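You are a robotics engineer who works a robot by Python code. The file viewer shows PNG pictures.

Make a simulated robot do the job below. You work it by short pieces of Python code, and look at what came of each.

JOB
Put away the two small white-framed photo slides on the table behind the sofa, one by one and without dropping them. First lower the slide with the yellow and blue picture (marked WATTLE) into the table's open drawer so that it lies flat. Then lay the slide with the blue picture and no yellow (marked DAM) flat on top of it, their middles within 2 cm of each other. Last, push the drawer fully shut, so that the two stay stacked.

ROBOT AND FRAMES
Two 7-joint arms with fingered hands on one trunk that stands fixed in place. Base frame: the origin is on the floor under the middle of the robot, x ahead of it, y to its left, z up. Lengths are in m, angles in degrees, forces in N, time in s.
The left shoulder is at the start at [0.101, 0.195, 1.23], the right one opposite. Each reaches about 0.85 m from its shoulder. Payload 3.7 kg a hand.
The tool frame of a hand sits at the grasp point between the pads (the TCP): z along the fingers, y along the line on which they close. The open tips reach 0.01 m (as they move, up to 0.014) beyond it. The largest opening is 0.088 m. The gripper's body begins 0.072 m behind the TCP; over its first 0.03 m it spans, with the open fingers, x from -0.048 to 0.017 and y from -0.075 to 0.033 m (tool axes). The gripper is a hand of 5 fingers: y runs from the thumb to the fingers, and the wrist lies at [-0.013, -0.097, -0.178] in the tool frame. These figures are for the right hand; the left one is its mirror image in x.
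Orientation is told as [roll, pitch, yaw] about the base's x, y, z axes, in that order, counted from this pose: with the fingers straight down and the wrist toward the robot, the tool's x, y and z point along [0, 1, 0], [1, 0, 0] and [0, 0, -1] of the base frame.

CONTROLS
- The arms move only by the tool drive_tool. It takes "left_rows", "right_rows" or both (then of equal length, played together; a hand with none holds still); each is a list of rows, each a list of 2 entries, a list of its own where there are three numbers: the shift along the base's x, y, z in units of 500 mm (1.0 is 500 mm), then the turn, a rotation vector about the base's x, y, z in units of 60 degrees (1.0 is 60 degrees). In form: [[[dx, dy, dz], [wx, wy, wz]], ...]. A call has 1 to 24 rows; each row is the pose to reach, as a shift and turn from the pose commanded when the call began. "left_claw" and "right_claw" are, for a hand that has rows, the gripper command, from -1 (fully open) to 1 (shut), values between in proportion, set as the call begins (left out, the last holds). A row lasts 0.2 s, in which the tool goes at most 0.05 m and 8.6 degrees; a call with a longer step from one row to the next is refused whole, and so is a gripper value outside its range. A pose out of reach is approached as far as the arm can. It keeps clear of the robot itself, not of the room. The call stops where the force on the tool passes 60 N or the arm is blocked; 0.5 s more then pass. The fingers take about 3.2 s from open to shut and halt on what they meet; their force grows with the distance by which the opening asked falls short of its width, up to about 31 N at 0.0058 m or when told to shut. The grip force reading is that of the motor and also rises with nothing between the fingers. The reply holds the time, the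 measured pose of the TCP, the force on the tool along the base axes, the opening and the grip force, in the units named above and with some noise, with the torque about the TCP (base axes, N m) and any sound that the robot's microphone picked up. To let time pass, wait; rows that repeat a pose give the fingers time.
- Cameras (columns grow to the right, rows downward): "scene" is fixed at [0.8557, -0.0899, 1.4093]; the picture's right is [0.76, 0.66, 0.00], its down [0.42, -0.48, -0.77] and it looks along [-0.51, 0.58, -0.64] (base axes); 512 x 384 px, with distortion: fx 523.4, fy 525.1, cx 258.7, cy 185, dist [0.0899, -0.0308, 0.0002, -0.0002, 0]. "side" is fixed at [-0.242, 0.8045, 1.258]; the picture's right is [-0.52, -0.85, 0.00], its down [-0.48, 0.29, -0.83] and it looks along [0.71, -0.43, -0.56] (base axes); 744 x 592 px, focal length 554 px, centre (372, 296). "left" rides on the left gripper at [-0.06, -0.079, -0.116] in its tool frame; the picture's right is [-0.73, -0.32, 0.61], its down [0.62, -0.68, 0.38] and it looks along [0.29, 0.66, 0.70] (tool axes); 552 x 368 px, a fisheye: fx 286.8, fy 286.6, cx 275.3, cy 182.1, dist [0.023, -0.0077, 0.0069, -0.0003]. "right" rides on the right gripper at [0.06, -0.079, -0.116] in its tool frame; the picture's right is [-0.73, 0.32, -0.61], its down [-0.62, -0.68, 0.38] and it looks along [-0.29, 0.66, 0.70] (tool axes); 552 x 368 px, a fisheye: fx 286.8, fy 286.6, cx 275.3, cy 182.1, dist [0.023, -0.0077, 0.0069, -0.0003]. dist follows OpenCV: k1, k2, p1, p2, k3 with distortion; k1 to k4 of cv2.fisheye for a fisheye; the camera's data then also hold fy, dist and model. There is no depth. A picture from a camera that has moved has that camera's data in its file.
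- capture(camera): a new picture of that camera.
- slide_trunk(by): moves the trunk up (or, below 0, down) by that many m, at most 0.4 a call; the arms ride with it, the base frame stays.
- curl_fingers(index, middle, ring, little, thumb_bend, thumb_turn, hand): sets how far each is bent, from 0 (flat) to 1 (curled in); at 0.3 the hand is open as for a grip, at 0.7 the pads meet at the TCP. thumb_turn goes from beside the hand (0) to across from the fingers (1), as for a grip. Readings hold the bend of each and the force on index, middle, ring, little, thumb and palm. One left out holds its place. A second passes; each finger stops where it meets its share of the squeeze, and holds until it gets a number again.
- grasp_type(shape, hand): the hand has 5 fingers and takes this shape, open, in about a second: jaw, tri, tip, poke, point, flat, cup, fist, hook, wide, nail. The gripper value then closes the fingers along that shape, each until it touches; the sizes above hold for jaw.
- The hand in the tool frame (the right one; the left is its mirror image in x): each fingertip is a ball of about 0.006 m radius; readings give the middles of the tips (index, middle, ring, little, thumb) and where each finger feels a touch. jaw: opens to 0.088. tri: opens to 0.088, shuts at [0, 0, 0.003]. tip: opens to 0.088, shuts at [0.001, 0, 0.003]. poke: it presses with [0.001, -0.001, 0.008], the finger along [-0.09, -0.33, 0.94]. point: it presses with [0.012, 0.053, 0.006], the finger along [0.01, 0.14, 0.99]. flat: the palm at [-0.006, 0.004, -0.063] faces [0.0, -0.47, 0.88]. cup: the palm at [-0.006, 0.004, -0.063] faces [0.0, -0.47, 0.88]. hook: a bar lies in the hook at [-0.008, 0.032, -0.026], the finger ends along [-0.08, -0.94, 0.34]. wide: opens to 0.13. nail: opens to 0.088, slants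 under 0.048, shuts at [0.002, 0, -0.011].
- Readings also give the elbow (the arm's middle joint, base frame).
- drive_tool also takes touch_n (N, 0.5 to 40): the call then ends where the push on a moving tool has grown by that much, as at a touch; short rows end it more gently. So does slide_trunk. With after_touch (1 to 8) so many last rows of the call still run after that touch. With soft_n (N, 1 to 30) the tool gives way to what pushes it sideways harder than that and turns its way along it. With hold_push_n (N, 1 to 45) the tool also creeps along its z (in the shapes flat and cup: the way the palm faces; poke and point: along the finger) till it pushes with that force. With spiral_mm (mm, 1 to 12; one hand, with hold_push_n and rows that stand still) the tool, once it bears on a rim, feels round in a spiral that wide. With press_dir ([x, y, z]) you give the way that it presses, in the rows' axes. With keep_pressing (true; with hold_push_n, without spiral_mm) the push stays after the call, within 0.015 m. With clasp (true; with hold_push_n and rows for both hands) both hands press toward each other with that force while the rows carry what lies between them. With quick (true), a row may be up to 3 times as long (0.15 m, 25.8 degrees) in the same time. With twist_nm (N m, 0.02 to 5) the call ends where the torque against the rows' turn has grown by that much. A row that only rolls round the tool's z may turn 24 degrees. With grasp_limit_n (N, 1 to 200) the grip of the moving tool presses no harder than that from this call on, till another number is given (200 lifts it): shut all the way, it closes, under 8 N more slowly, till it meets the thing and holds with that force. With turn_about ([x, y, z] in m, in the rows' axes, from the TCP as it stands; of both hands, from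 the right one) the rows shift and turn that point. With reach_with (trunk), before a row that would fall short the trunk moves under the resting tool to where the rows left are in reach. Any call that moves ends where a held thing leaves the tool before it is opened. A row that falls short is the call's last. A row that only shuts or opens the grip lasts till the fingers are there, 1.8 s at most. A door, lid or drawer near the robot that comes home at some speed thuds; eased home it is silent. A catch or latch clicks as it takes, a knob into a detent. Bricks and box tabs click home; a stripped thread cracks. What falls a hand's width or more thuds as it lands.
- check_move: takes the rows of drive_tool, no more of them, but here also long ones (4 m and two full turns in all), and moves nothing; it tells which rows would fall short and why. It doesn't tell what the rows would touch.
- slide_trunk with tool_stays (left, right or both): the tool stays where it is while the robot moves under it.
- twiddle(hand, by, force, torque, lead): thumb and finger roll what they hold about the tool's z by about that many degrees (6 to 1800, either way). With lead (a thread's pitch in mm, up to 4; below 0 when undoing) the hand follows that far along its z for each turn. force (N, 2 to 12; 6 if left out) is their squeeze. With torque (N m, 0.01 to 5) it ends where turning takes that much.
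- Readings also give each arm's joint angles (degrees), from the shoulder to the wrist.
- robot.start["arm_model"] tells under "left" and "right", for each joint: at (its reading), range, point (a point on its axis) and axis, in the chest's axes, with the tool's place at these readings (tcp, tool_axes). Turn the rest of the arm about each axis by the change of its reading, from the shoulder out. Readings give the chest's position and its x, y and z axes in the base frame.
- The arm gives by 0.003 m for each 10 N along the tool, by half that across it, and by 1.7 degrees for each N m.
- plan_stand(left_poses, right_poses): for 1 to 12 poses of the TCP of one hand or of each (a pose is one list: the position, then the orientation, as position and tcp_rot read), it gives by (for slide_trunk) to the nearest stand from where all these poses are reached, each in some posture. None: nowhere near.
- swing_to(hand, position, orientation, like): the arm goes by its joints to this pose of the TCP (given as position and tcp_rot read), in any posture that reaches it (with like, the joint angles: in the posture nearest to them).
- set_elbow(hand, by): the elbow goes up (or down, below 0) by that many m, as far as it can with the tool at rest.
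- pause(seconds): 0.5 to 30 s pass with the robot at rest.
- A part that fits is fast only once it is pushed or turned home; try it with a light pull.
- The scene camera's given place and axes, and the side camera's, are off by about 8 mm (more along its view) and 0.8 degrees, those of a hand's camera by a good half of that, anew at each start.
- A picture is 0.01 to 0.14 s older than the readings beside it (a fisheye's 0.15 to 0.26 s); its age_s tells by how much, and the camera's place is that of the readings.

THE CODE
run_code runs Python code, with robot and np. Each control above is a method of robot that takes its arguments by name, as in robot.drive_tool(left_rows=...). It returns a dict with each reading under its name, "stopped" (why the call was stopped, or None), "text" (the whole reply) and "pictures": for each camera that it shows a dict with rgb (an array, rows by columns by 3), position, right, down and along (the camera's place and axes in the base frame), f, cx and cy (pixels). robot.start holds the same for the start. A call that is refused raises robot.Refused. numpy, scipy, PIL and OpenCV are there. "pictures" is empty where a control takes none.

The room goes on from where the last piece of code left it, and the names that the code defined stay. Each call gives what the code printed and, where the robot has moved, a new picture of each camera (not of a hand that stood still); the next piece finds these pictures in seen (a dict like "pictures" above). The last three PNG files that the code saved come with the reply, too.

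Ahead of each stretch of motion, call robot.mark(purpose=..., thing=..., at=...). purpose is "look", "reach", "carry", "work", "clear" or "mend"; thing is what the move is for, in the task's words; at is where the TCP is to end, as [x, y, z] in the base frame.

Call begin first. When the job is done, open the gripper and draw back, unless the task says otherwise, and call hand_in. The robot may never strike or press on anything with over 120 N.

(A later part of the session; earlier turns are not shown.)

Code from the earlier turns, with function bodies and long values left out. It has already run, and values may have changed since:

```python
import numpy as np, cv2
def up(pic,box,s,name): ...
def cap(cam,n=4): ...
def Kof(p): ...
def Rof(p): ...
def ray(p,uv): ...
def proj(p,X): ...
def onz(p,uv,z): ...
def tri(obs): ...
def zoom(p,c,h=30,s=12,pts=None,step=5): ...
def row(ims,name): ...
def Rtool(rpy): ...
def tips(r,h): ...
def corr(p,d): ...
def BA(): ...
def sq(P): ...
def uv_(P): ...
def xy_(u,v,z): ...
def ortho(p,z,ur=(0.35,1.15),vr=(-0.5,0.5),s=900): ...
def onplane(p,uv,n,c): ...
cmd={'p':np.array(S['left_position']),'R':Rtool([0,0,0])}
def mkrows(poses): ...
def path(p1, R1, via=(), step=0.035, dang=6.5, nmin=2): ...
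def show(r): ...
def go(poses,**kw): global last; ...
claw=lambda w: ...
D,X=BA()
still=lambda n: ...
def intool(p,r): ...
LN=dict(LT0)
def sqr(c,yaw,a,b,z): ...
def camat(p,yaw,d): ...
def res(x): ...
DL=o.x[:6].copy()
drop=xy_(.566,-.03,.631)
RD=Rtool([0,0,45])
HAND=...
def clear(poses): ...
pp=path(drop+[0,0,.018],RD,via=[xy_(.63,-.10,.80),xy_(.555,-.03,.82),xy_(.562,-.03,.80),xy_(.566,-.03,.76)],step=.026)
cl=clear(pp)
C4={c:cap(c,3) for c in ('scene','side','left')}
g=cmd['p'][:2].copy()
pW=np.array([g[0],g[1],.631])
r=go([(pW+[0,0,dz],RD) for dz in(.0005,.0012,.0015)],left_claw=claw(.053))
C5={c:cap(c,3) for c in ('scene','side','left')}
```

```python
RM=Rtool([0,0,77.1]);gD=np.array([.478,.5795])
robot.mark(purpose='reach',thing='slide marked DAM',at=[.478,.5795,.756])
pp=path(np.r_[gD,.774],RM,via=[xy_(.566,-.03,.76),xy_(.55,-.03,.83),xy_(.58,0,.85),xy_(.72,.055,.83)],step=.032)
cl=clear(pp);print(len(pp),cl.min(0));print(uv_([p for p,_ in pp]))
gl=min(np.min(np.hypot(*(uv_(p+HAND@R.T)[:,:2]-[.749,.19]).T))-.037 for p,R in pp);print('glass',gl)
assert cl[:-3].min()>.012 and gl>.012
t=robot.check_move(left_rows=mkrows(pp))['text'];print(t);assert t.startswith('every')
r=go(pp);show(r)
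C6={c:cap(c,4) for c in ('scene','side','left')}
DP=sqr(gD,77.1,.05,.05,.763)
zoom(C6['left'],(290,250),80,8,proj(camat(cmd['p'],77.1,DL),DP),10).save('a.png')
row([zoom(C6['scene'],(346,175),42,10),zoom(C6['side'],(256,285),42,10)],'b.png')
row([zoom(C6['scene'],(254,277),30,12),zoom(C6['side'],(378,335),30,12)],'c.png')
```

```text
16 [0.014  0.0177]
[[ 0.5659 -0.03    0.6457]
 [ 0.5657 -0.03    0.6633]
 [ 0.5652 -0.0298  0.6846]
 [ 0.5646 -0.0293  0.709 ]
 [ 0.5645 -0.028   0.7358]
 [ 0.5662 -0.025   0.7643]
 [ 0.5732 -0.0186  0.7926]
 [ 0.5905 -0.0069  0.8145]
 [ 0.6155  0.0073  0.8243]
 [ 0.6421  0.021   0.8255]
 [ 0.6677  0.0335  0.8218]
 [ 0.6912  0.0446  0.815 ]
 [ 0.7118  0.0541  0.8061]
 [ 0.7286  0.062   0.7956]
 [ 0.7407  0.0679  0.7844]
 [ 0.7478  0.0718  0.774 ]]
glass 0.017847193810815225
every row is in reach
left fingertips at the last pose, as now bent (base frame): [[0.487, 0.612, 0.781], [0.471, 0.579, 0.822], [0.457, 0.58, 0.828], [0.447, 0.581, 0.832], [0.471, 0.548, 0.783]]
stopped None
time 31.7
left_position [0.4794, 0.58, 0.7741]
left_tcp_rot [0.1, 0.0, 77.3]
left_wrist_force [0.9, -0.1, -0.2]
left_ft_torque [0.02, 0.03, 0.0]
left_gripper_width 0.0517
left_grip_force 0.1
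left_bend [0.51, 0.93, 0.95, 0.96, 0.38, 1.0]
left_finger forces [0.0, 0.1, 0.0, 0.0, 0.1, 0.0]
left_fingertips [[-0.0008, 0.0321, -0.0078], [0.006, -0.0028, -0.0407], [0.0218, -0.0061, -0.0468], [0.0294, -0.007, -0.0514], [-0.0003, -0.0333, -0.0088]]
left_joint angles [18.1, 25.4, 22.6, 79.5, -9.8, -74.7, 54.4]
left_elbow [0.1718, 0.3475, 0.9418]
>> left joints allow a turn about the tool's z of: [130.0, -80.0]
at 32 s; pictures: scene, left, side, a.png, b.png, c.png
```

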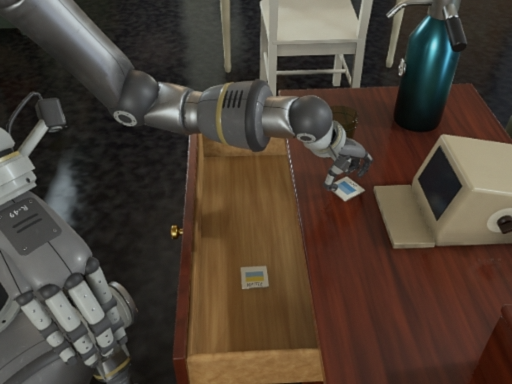

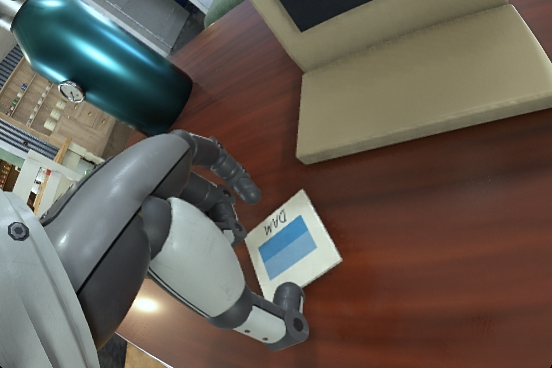

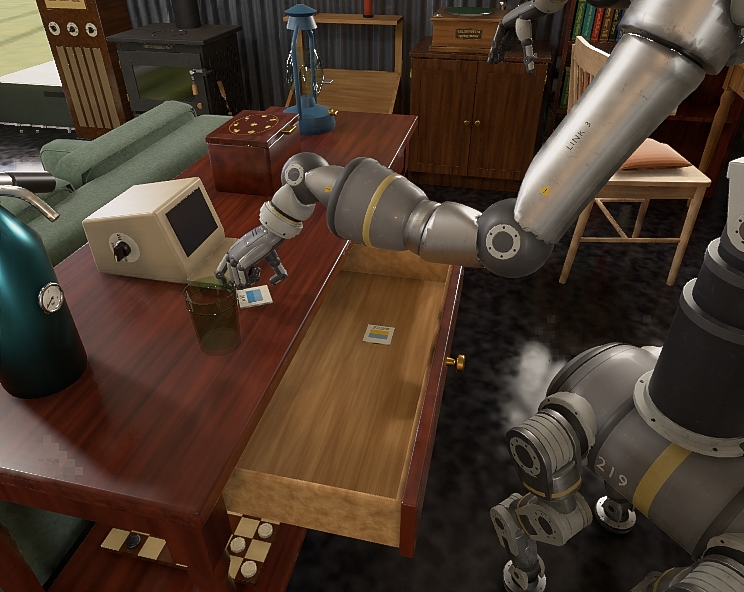

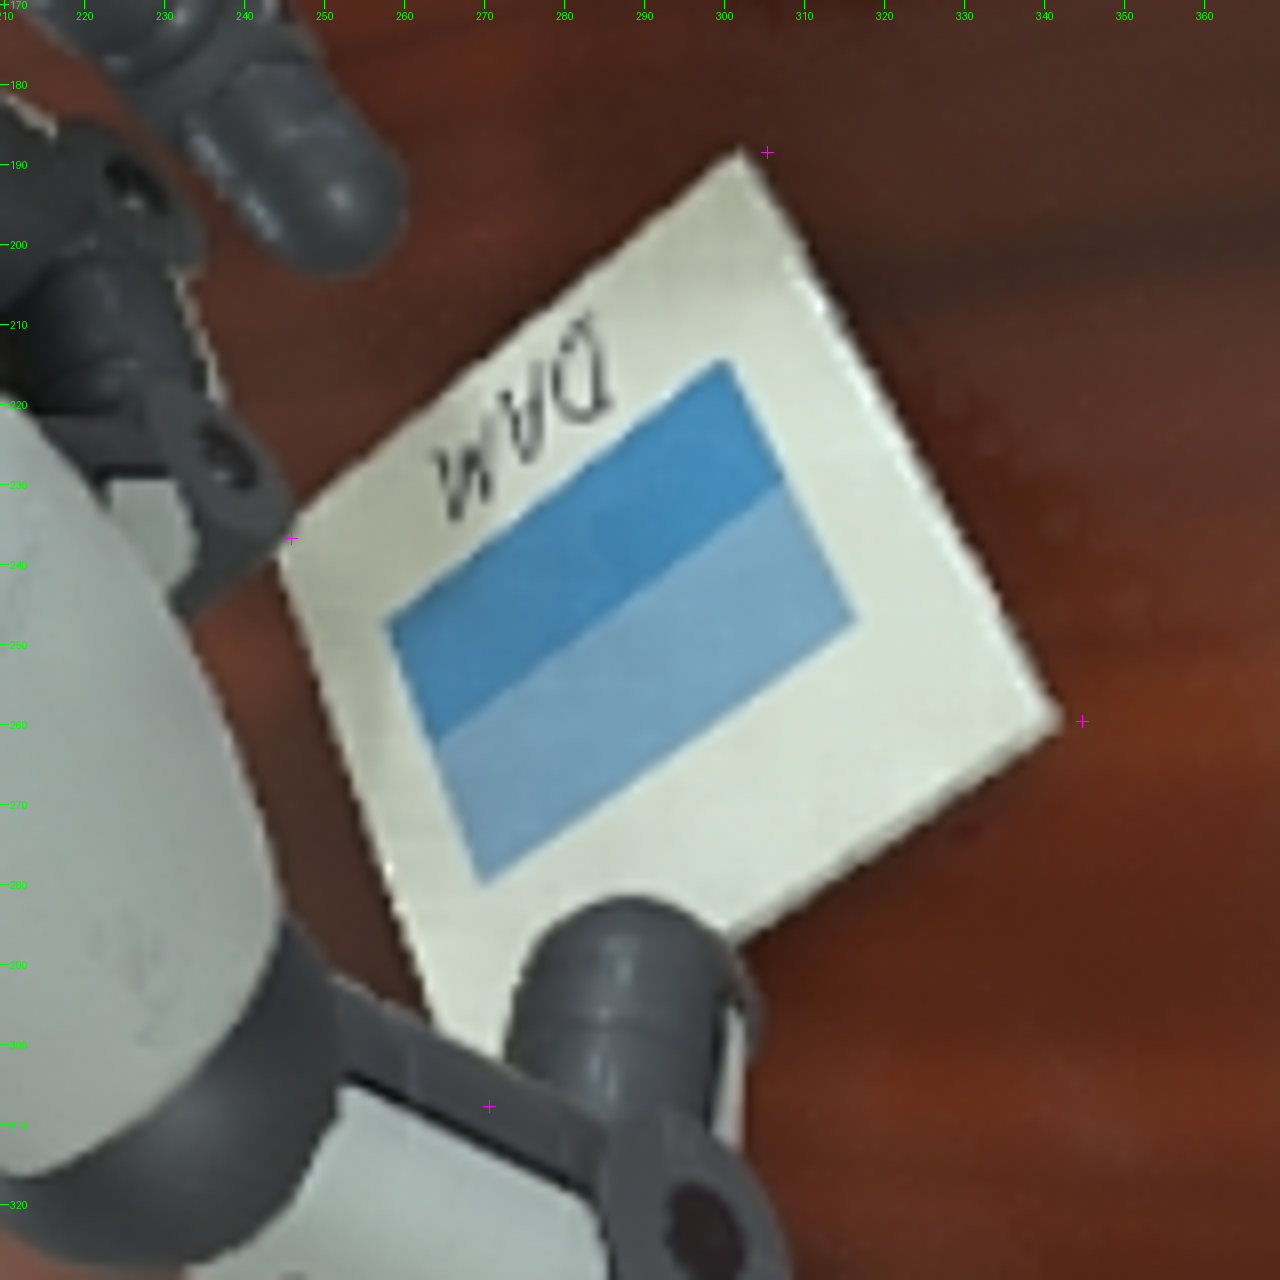

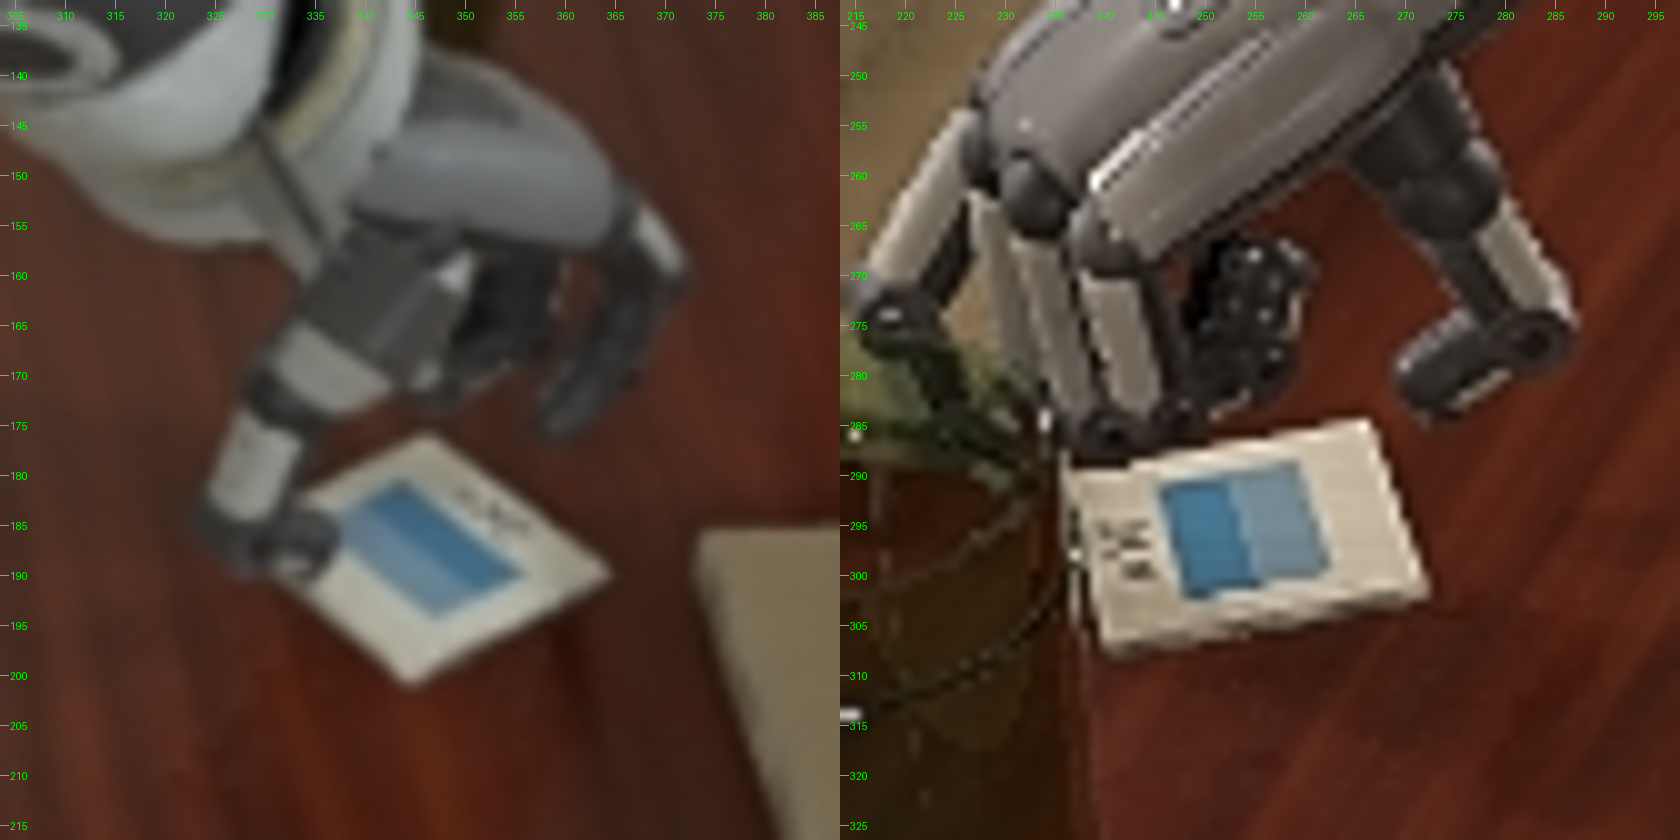

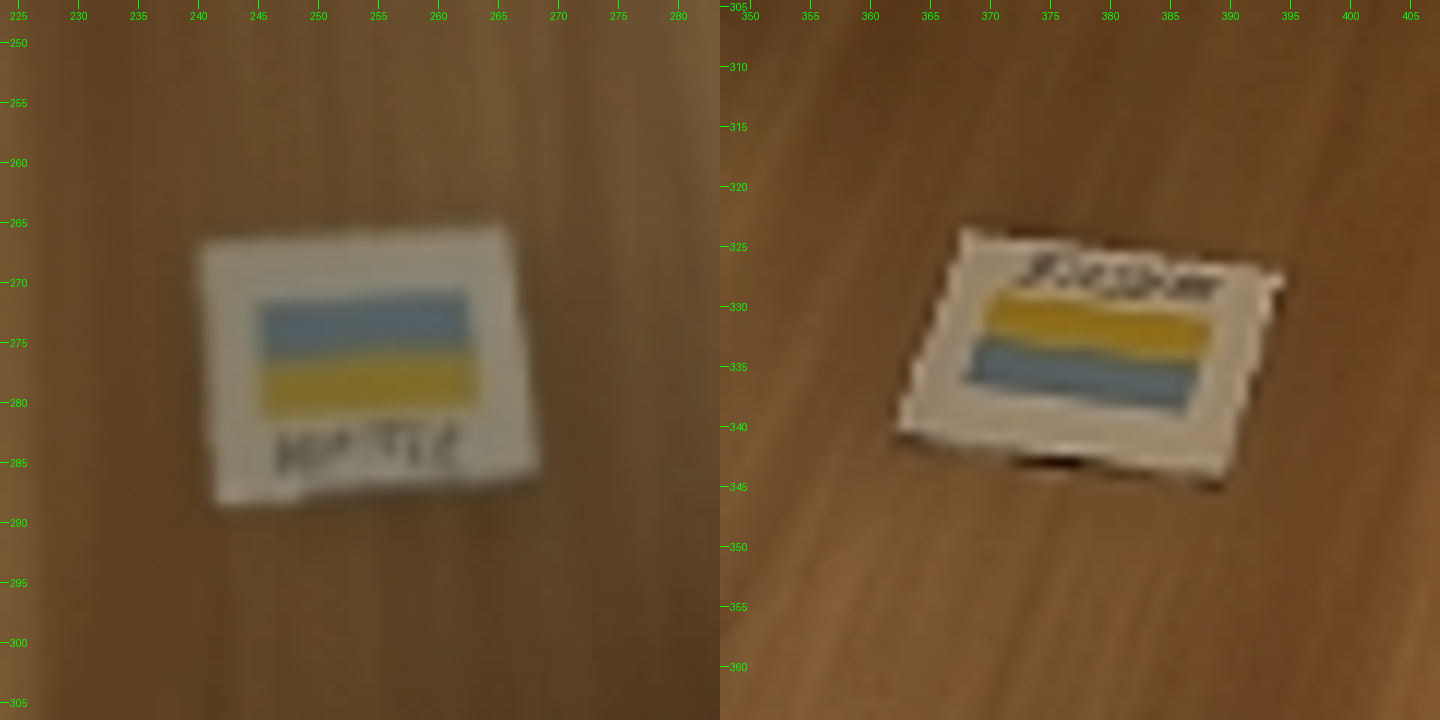

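```python
q=corr(LN,DL)
print('W seated',onz(q,[(261.5,282.7),(272.2,204.3)],-.0067).mean(0),onz(q,[(286,178.8),(329.5,254.5)],-.0067))
print('W gripped',sq(onz(q,[(260.2,279),(242.2,226.3),(271.6,201.2),(295.2,254)],-.0069)))
print('W released',sq(onz(q,[(264.3,280.8),(245.7,229.3),(275.2,204.5),(299,255.8)],-.004)))
for z in(.010,.011,.012):
    print(z,sq(onz(q,[(257.2,247),(300.2,213.8),(316.8,247),(269.8,280.2)],z)),onz(q,[(302.2,187.6),(342.3,259.8)],z).ravel())
Wd=[tri([(corr(C6['scene'],D['scene']),a),(corr(C6['side'],D['side']),b)])[0] for a,b in(((240,266.6),(389.6,344)),((265.7,265),(362,340.2)),((268.6,286),(367.8,323.4)),((241.3,288.5),(394.4,327)))]
print(sq(Wd),uv_(np.mean(Wd,0)))
```

```text
W seated [ 0.0016 -0.0005 -0.0067] [[-0.0234  0.0246 -0.0067]
 [-0.0252 -0.026  -0.0067]]
W gripped (array([ 0.0013,  0.0014, -0.0069]), array([0.0344, 0.0232, 0.0345, 0.0233]), array([ 89.9089, 179.1444, -90.1984,  -0.5518]))
W released (array([ 0.0014,  0.0006, -0.004 ]), array([0.0341, 0.0234, 0.034 , 0.0233]), array([ 89.3157, 179.2476, -90.6349,  -1.0527]))
0.01 (array([0.0017, 0.0009, 0.01  ]), array([0.0343, 0.0232, 0.0339, 0.0235]), array([-179.8239,  -89.8301,   -0.3462,   89.2234])) [-0.0239  0.0263  0.01   -0.0241 -0.0247  0.01  ]
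0.011 (array([0.0022, 0.0016, 0.011 ]), array([0.0345, 0.0233, 0.0341, 0.0237]), array([-179.8239,  -89.8301,   -0.3462,   89.2234])) [-0.0236  0.0271  0.011  -0.0238 -0.0243  0.011 ]
0.012 (array([0.0027, 0.0022, 0.012 ]), array([0.0348, 0.0235, 0.0344, 0.0238]), array([-179.8239,  -89.8301,   -0.3462,   89.2234])) [-0.0233  0.0279  0.012  -0.0235 -0.0238  0.012 ]
(array([0.4208, 0.3779, 0.6383]), array([0.05  , 0.0507, 0.0506, 0.0516]), array([  45.8366,  -43.1973, -133.1702,  136.1455])) [ 0.5647 -0.0303  0.6383]
at 32 s; pictures: none, as the robot has not moved
```

```python
gD2=(cmd['p']+RM@np.array([0,.0013,0]))[:2]
r=go([(np.r_[gD2,z],RM) for z in(.770,.765,.761,.759)],left_claw=claw(.0492))
print(r['left_gripper_width'],r['left_wrist_force'],r['left_position'])
r=go(still(6),hold_push_n=4);show(r)
q=cap('left',2);zoom(q,(285,250),80,8,[(286,178.8),(329.5,254.5)],10).save('a.png')
row([zoom(cap('scene'),(346,175),42,10),zoom(cap('side'),(256,285),42,10)],'b.png')
```

```text
0.049 [-0.3, -0.5, -0.2] [0.4795, 0.5806, 0.7587]
stopped None
time 34.1
left_position [0.4777, 0.5804, 0.7577]
left_tcp_rot [0.0, 0.1, 77.3]
left_wrist_force [0.1, -0.8, 3.3]
left_ft_torque [-0.04, 0.04, 0.03]
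left_gripper_width 0.0491
left_grip_force 0.0
left_bend [0.54, 0.93, 0.95, 0.96, 0.38, 1.0]
left_finger forces [0.8, 0.1, 0.0, 0.0, 3.2, 0.0]
left_fingertips [[0.0002, 0.0291, -0.0109], [0.006, -0.0028, -0.0407], [0.0214, -0.006, -0.0465], [0.031, -0.0065, -0.0525], [0.0003, -0.0307, -0.0108]]
left_joint angles [18.4, 24.9, 22.3, 76.3, -10.5, -71.7, 55.3]
left_elbow [0.1727, 0.3492, 0.9388]
>> left_mean force: [-0.5, -0.34, 3.15]
>> left_touch: [[-0.0038, 0.0288, -0.0023], -, -, -, [0.0029, -0.0273, -0.0032]]
>> left joints allow a turn about the tool's z of: [120.0, -70.0]
at 34 s; pictures: scene, left, side, a.png, b.png
```

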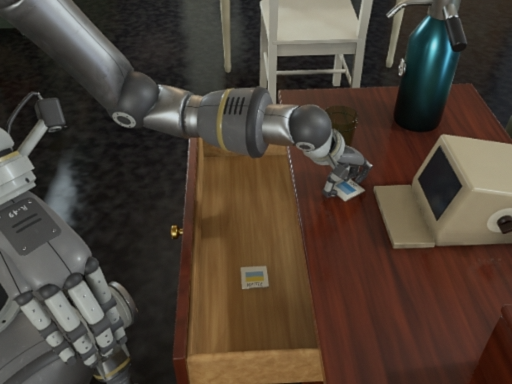

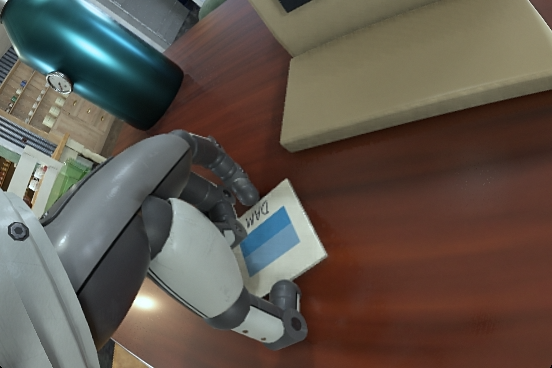

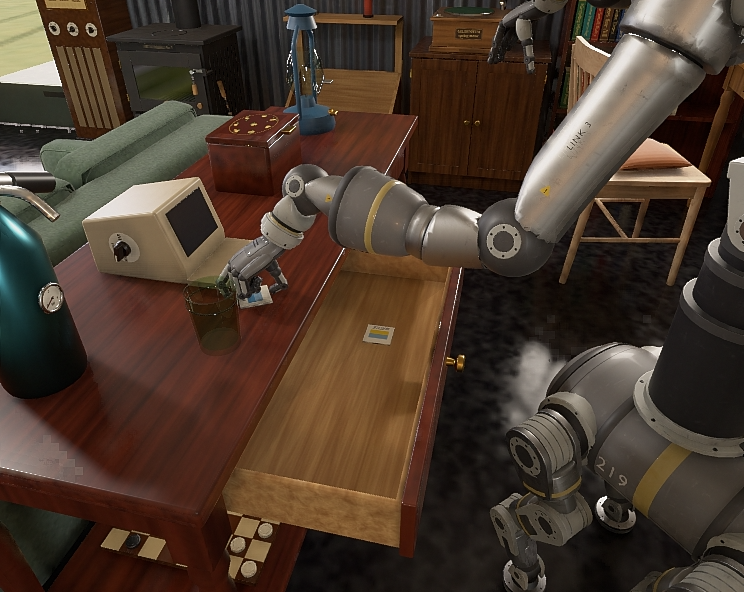

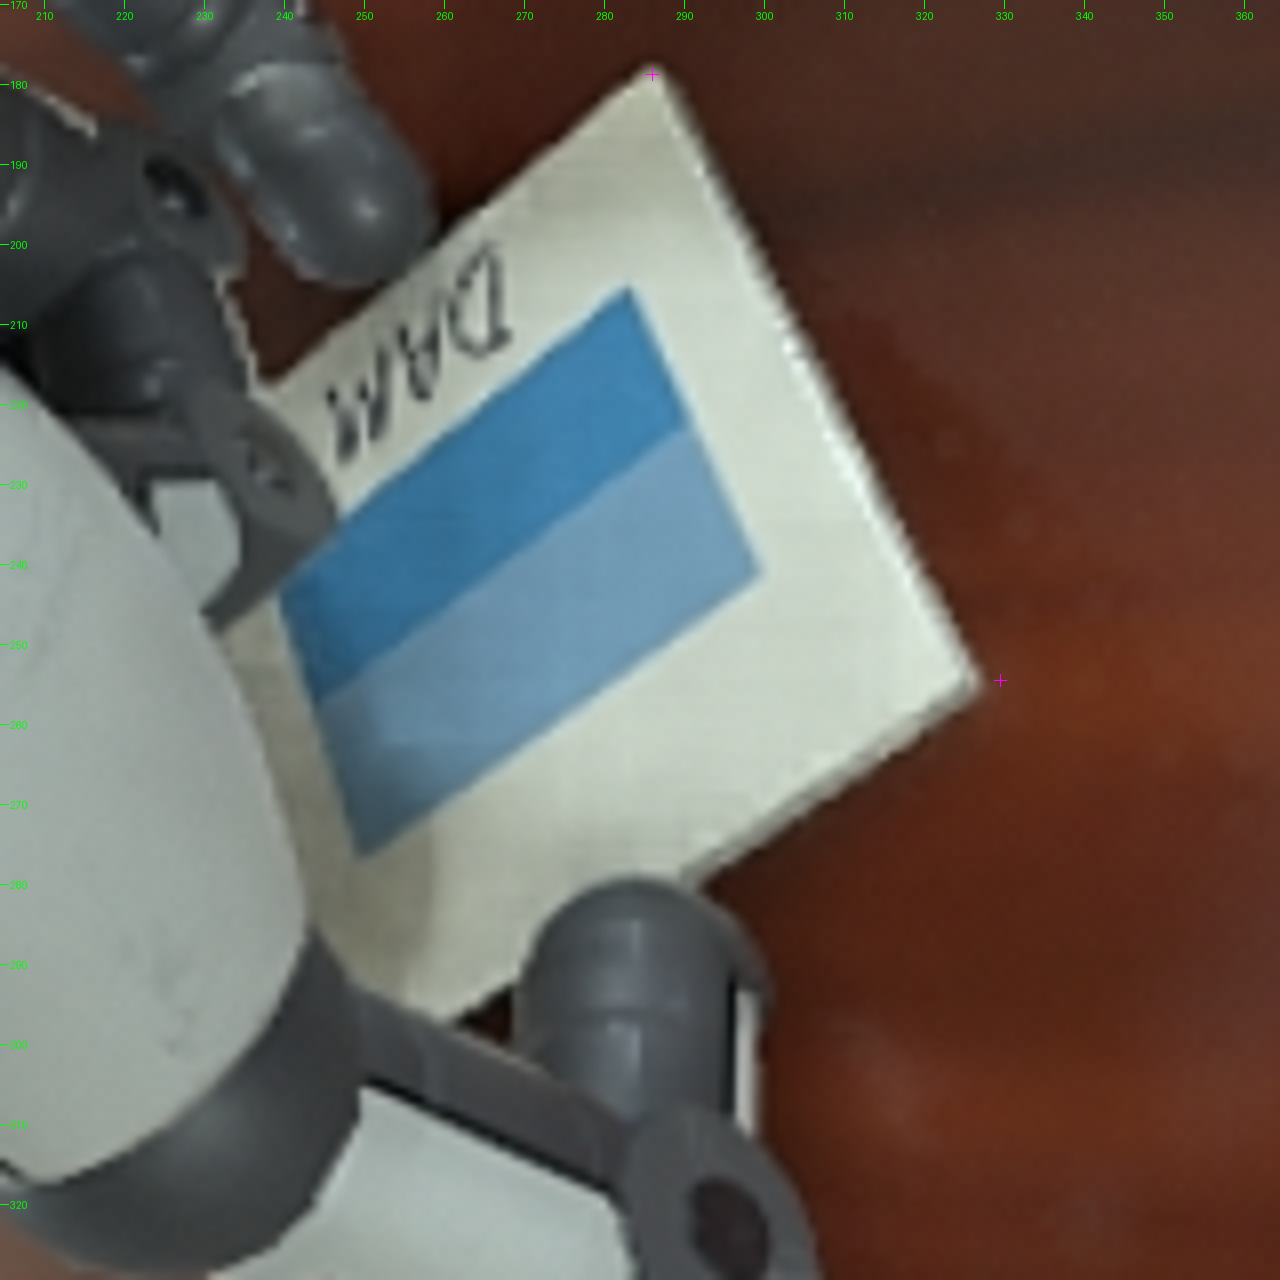

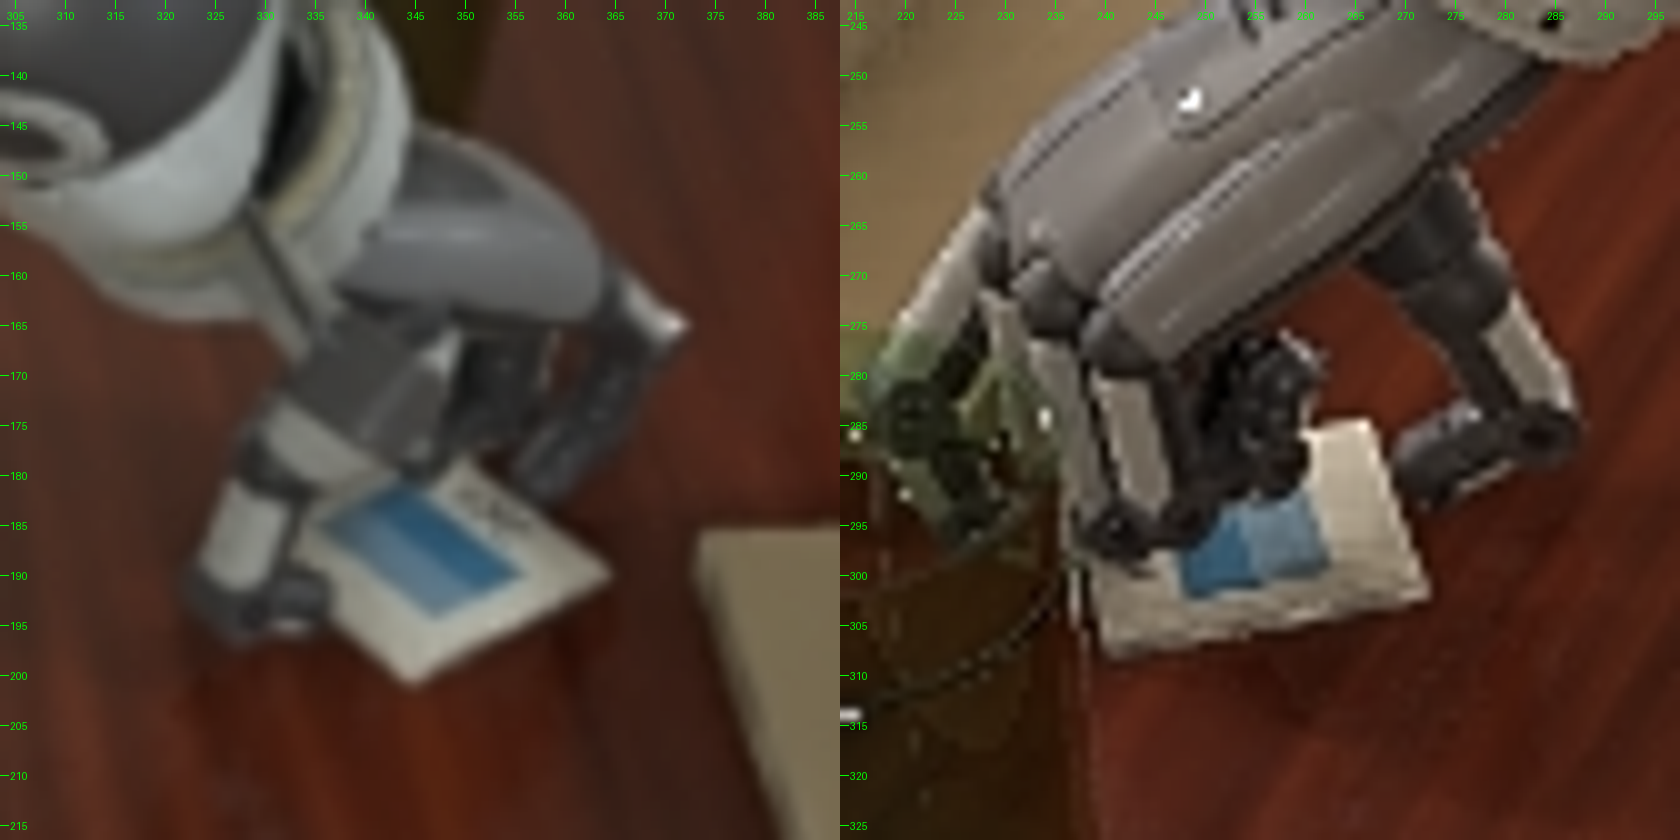

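```python
r=go(still(3),hold_push_n=4.5,left_claw=1,grasp_limit_n=5);show(r)
q1=cap('left',2)
if .040<r['left_gripper_width']<.048 and min(r['left_finger forces'][0],r['left_finger forces'][4])>3:
    robot.mark(purpose='carry',thing='slide marked DAM',at=[float(pW[0]),float(pW[1]),.634])
    cmd['p']=np.r_[gD2,.7553];p0=cmd['p'].copy()
    r=go([(p0+[0,0,dz],RM) for dz in(.003,.009,.016,.022)]);show(r)
q2=cap('left',2);row([zoom(q1,(285,250),80,6,None,10),zoom(q2,(285,250),80,6,None,10)],'a.png')
row([zoom(cap('scene'),(346,175),42,10),zoom(cap('side'),(256,285),42,10)],'b.png')
```

```text
stopped None
time 35.7
left_position [0.4802, 0.5816, 0.757]
left_tcp_rot [0.0, 0.0, 77.3]
left_wrist_force [-0.6, -0.5, 4.1]
left_ft_torque [-0.04, 0.01, 0.03]
left_gripper_width 0.043
left_grip_force 5.5
left_bend [0.57, 0.99, 1.0, 1.0, 0.38, 1.0]
left_finger forces [5.0, 0.0, 0.0, 0.0, 6.1, 0.1]
left_fingertips [[-0.0006, 0.0281, -0.0119], [0.007, -0.0024, -0.0468], [0.0211, -0.0058, -0.052], [0.0317, -0.0063, -0.0573], [-0.0004, -0.029, -0.0099]]
left_joint angles [18.5, 24.9, 22.3, 76.1, -10.6, -71.5, 55.3]
left_elbow [0.1727, 0.3492, 0.9388]
>> left_mean force: [-0.74, -0.49, 4.71]
>> left_touch: [[0.0022, 0.0255, -0.0061], -, -, -, [0.0013, -0.0244, -0.0054]]
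>> left joints allow a turn about the tool's z of: [120.0, -70.0]
stopped None
time 36.9
left_position [0.4798, 0.5795, 0.7771]
left_tcp_rot [0.0, 0.0, 77.3]
left_wrist_force [0.0, 0.2, 0.7]
left_ft_torque [-0.01, 0.03, 0.03]
left_gripper_width 0.0426
left_grip_force 4.6
left_bend [0.58, 0.99, 1.0, 1.0, 0.38, 1.0]
left_finger forces [3.7, 0.1, 0.0, 0.0, 3.8, 0.1]
left_fingertips [[-0.0008, 0.0271, -0.0105], [0.007, -0.0018, -0.0472], [0.0214, -0.004, -0.0547], [0.0311, -0.0057, -0.0592], [-0.0002, -0.0284, -0.0111]]
left_joint angles [18.3, 25.4, 22.9, 79.6, -9.8, -75.0, 54.0]
left_elbow [0.1727, 0.3487, 0.9414]
>> left_touch: [[0.0032, 0.0246, -0.005], -, -, -, [0.0015, -0.0249, -0.0043]]
>> left joints allow a turn about the tool's z of: [130.0, -80.0]
at 37 s; pictures: scene, left, side, a.png, b.png
```

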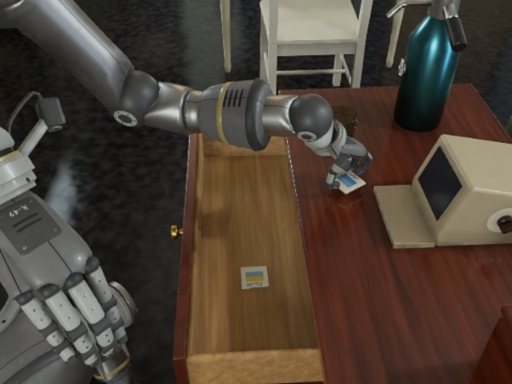

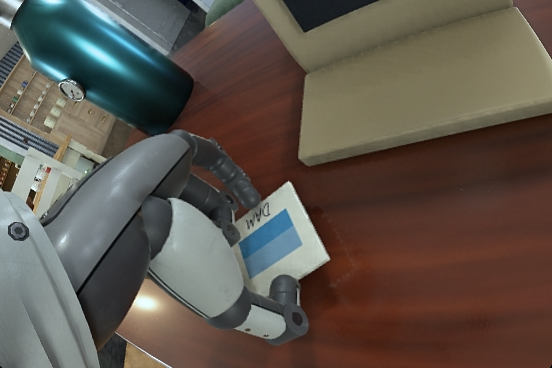

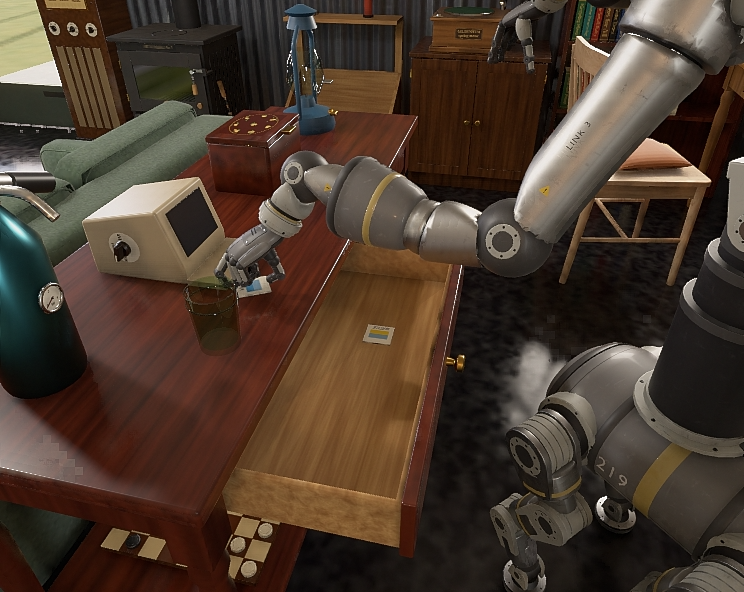

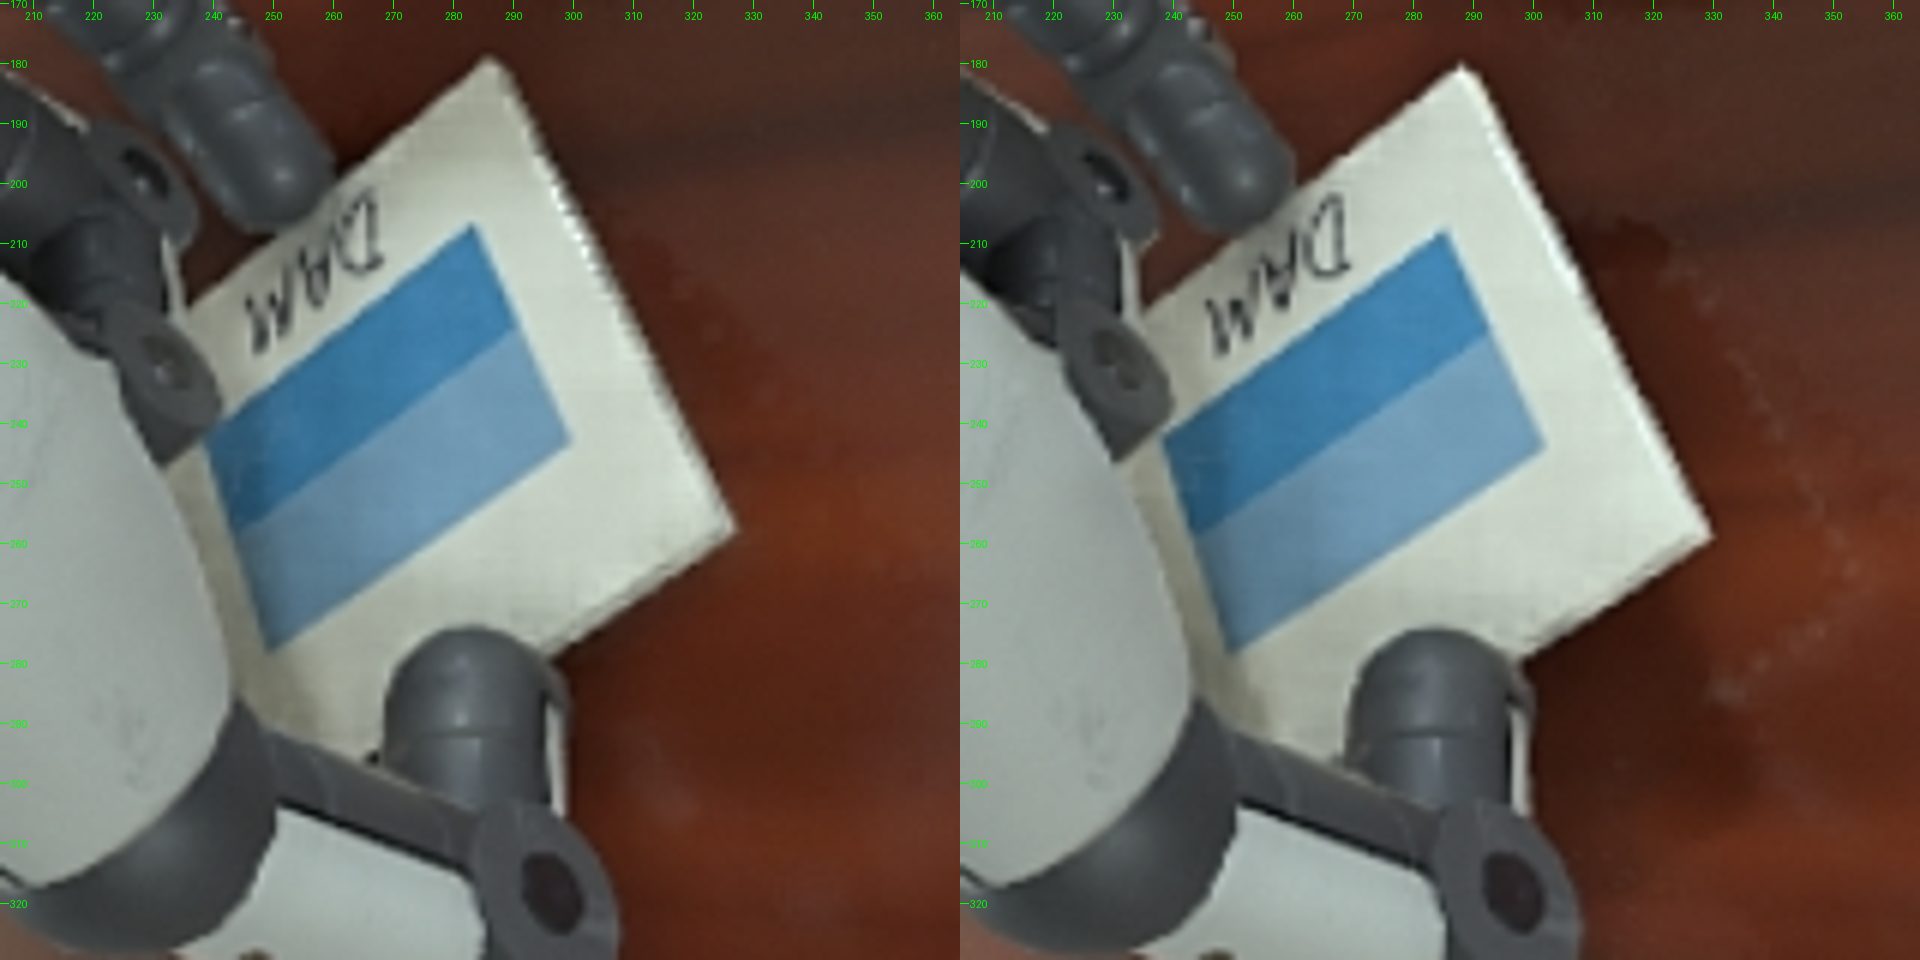

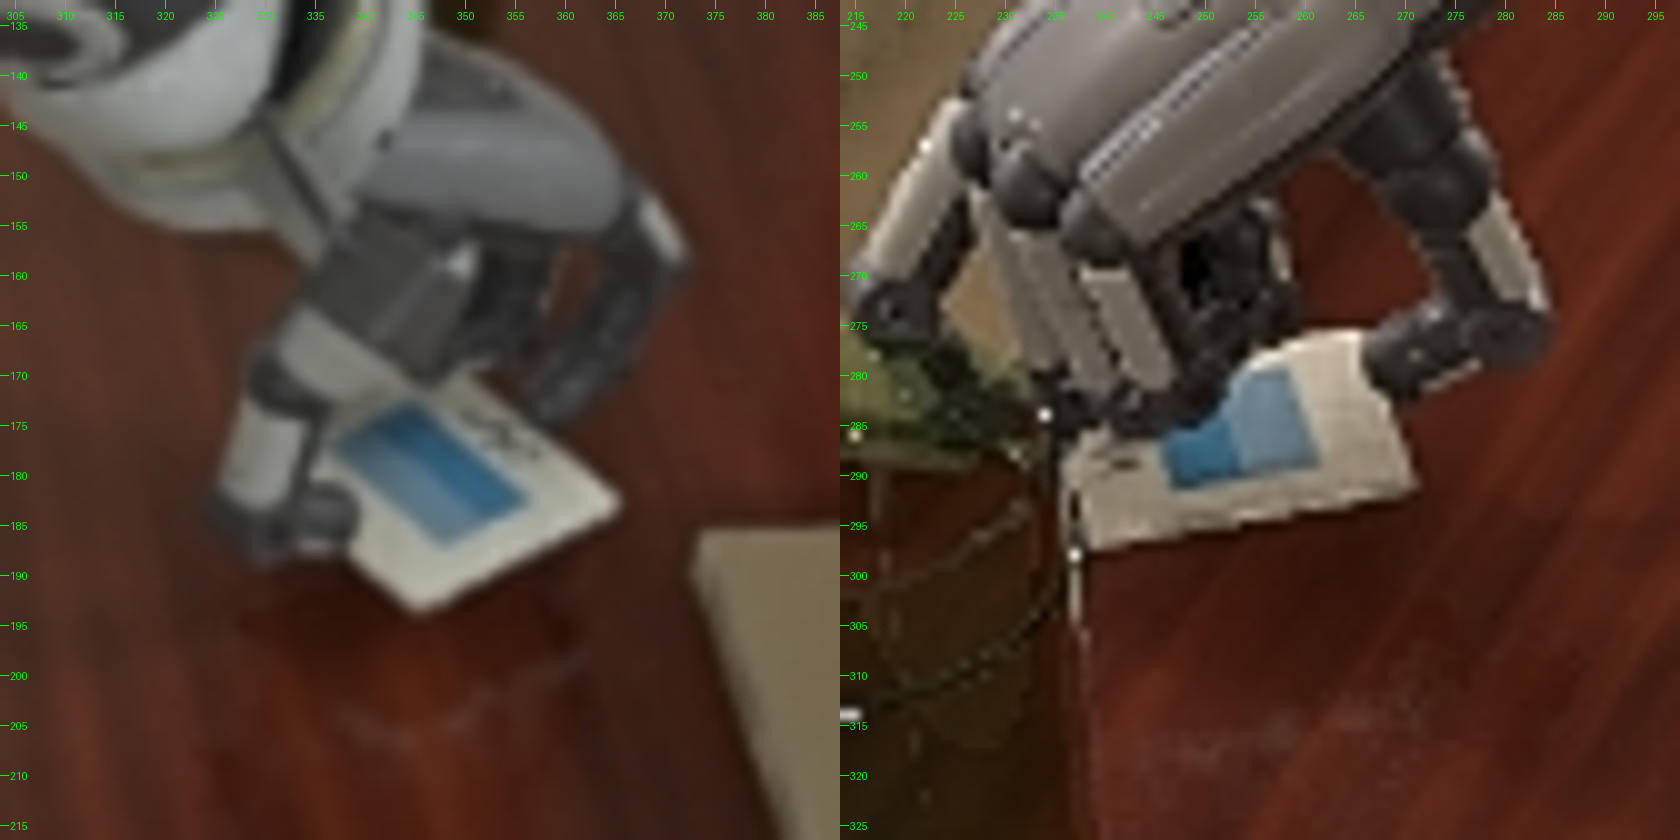

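```python
pS=pW+RD@np.array([-.0004,.0009,0])+[0,0,.003]
pp=path(pS+[0,0,.012],RD,via=[xy_(.63,.005,.80),xy_(.555,-.03,.82),xy_(.562,-.03,.80),xy_(.567,-.03,.76)],step=.026)
cl=clear(pp);gl=min(np.min(np.hypot(*(uv_(p+HAND@R.T)[:,:2]-[.749,.19]).T))-.037 for p,R in pp);print(len(pp),cl.min(0),gl)
assert cl.min()>.012 and gl>.012
t=robot.check_move(left_rows=mkrows(pp))['text'];assert t.startswith('every')
r=go(pp);show(r)
C7={c:cap(c,3) for c in ('scene','side','left')}
zoom(C7['left'],(285,250),80,8,proj(corr(LN,DL),[[-.0233,.0246,.0083],[-.0238,-.0258,.0083]]),10).save('a.png')
row([zoom(C7['scene'],(250,265),42,10),zoom(C7['side'],(385,320),42,10)],'b.png')
```

```text
18 [0.019 0.018] 0.021459006319172545
stopped None
time 41.0
left_position [0.4233, 0.3791, 0.6453]
left_tcp_rot [0.0, 0.2, 45.0]
left_wrist_force [0.7, -0.3, -0.5]
left_ft_torque [-0.01, -0.01, -0.01]
left_gripper_width 0.0457
left_grip_force 4.3
left_bend [0.56, 0.99, 1.0, 1.0, 0.39, 1.0]
left_finger forces [7.2, 0.0, 0.0, 0.0, 7.1, 0.1]
left_fingertips [[-0.001, 0.0294, -0.0103], [0.007, -0.0018, -0.0472], [0.0214, -0.004, -0.0547], [0.0311, -0.0057, -0.0592], [-0.0011, -0.0273, -0.0113]]
left_joint angles [-4.0, 14.1, 6.7, 91.3, -12.8, -52.6, 51.0]
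left_elbow [0.0527, 0.2808, 0.9082]
>> left_touch: [[0.0031, 0.0258, -0.0053], -, -, -, [0.0021, -0.0236, -0.0038]]
>> left joints allow a turn about the tool's z of: [60.0, -170.0]
at 41 s; pictures: scene, left, side, a.png, b.png
```

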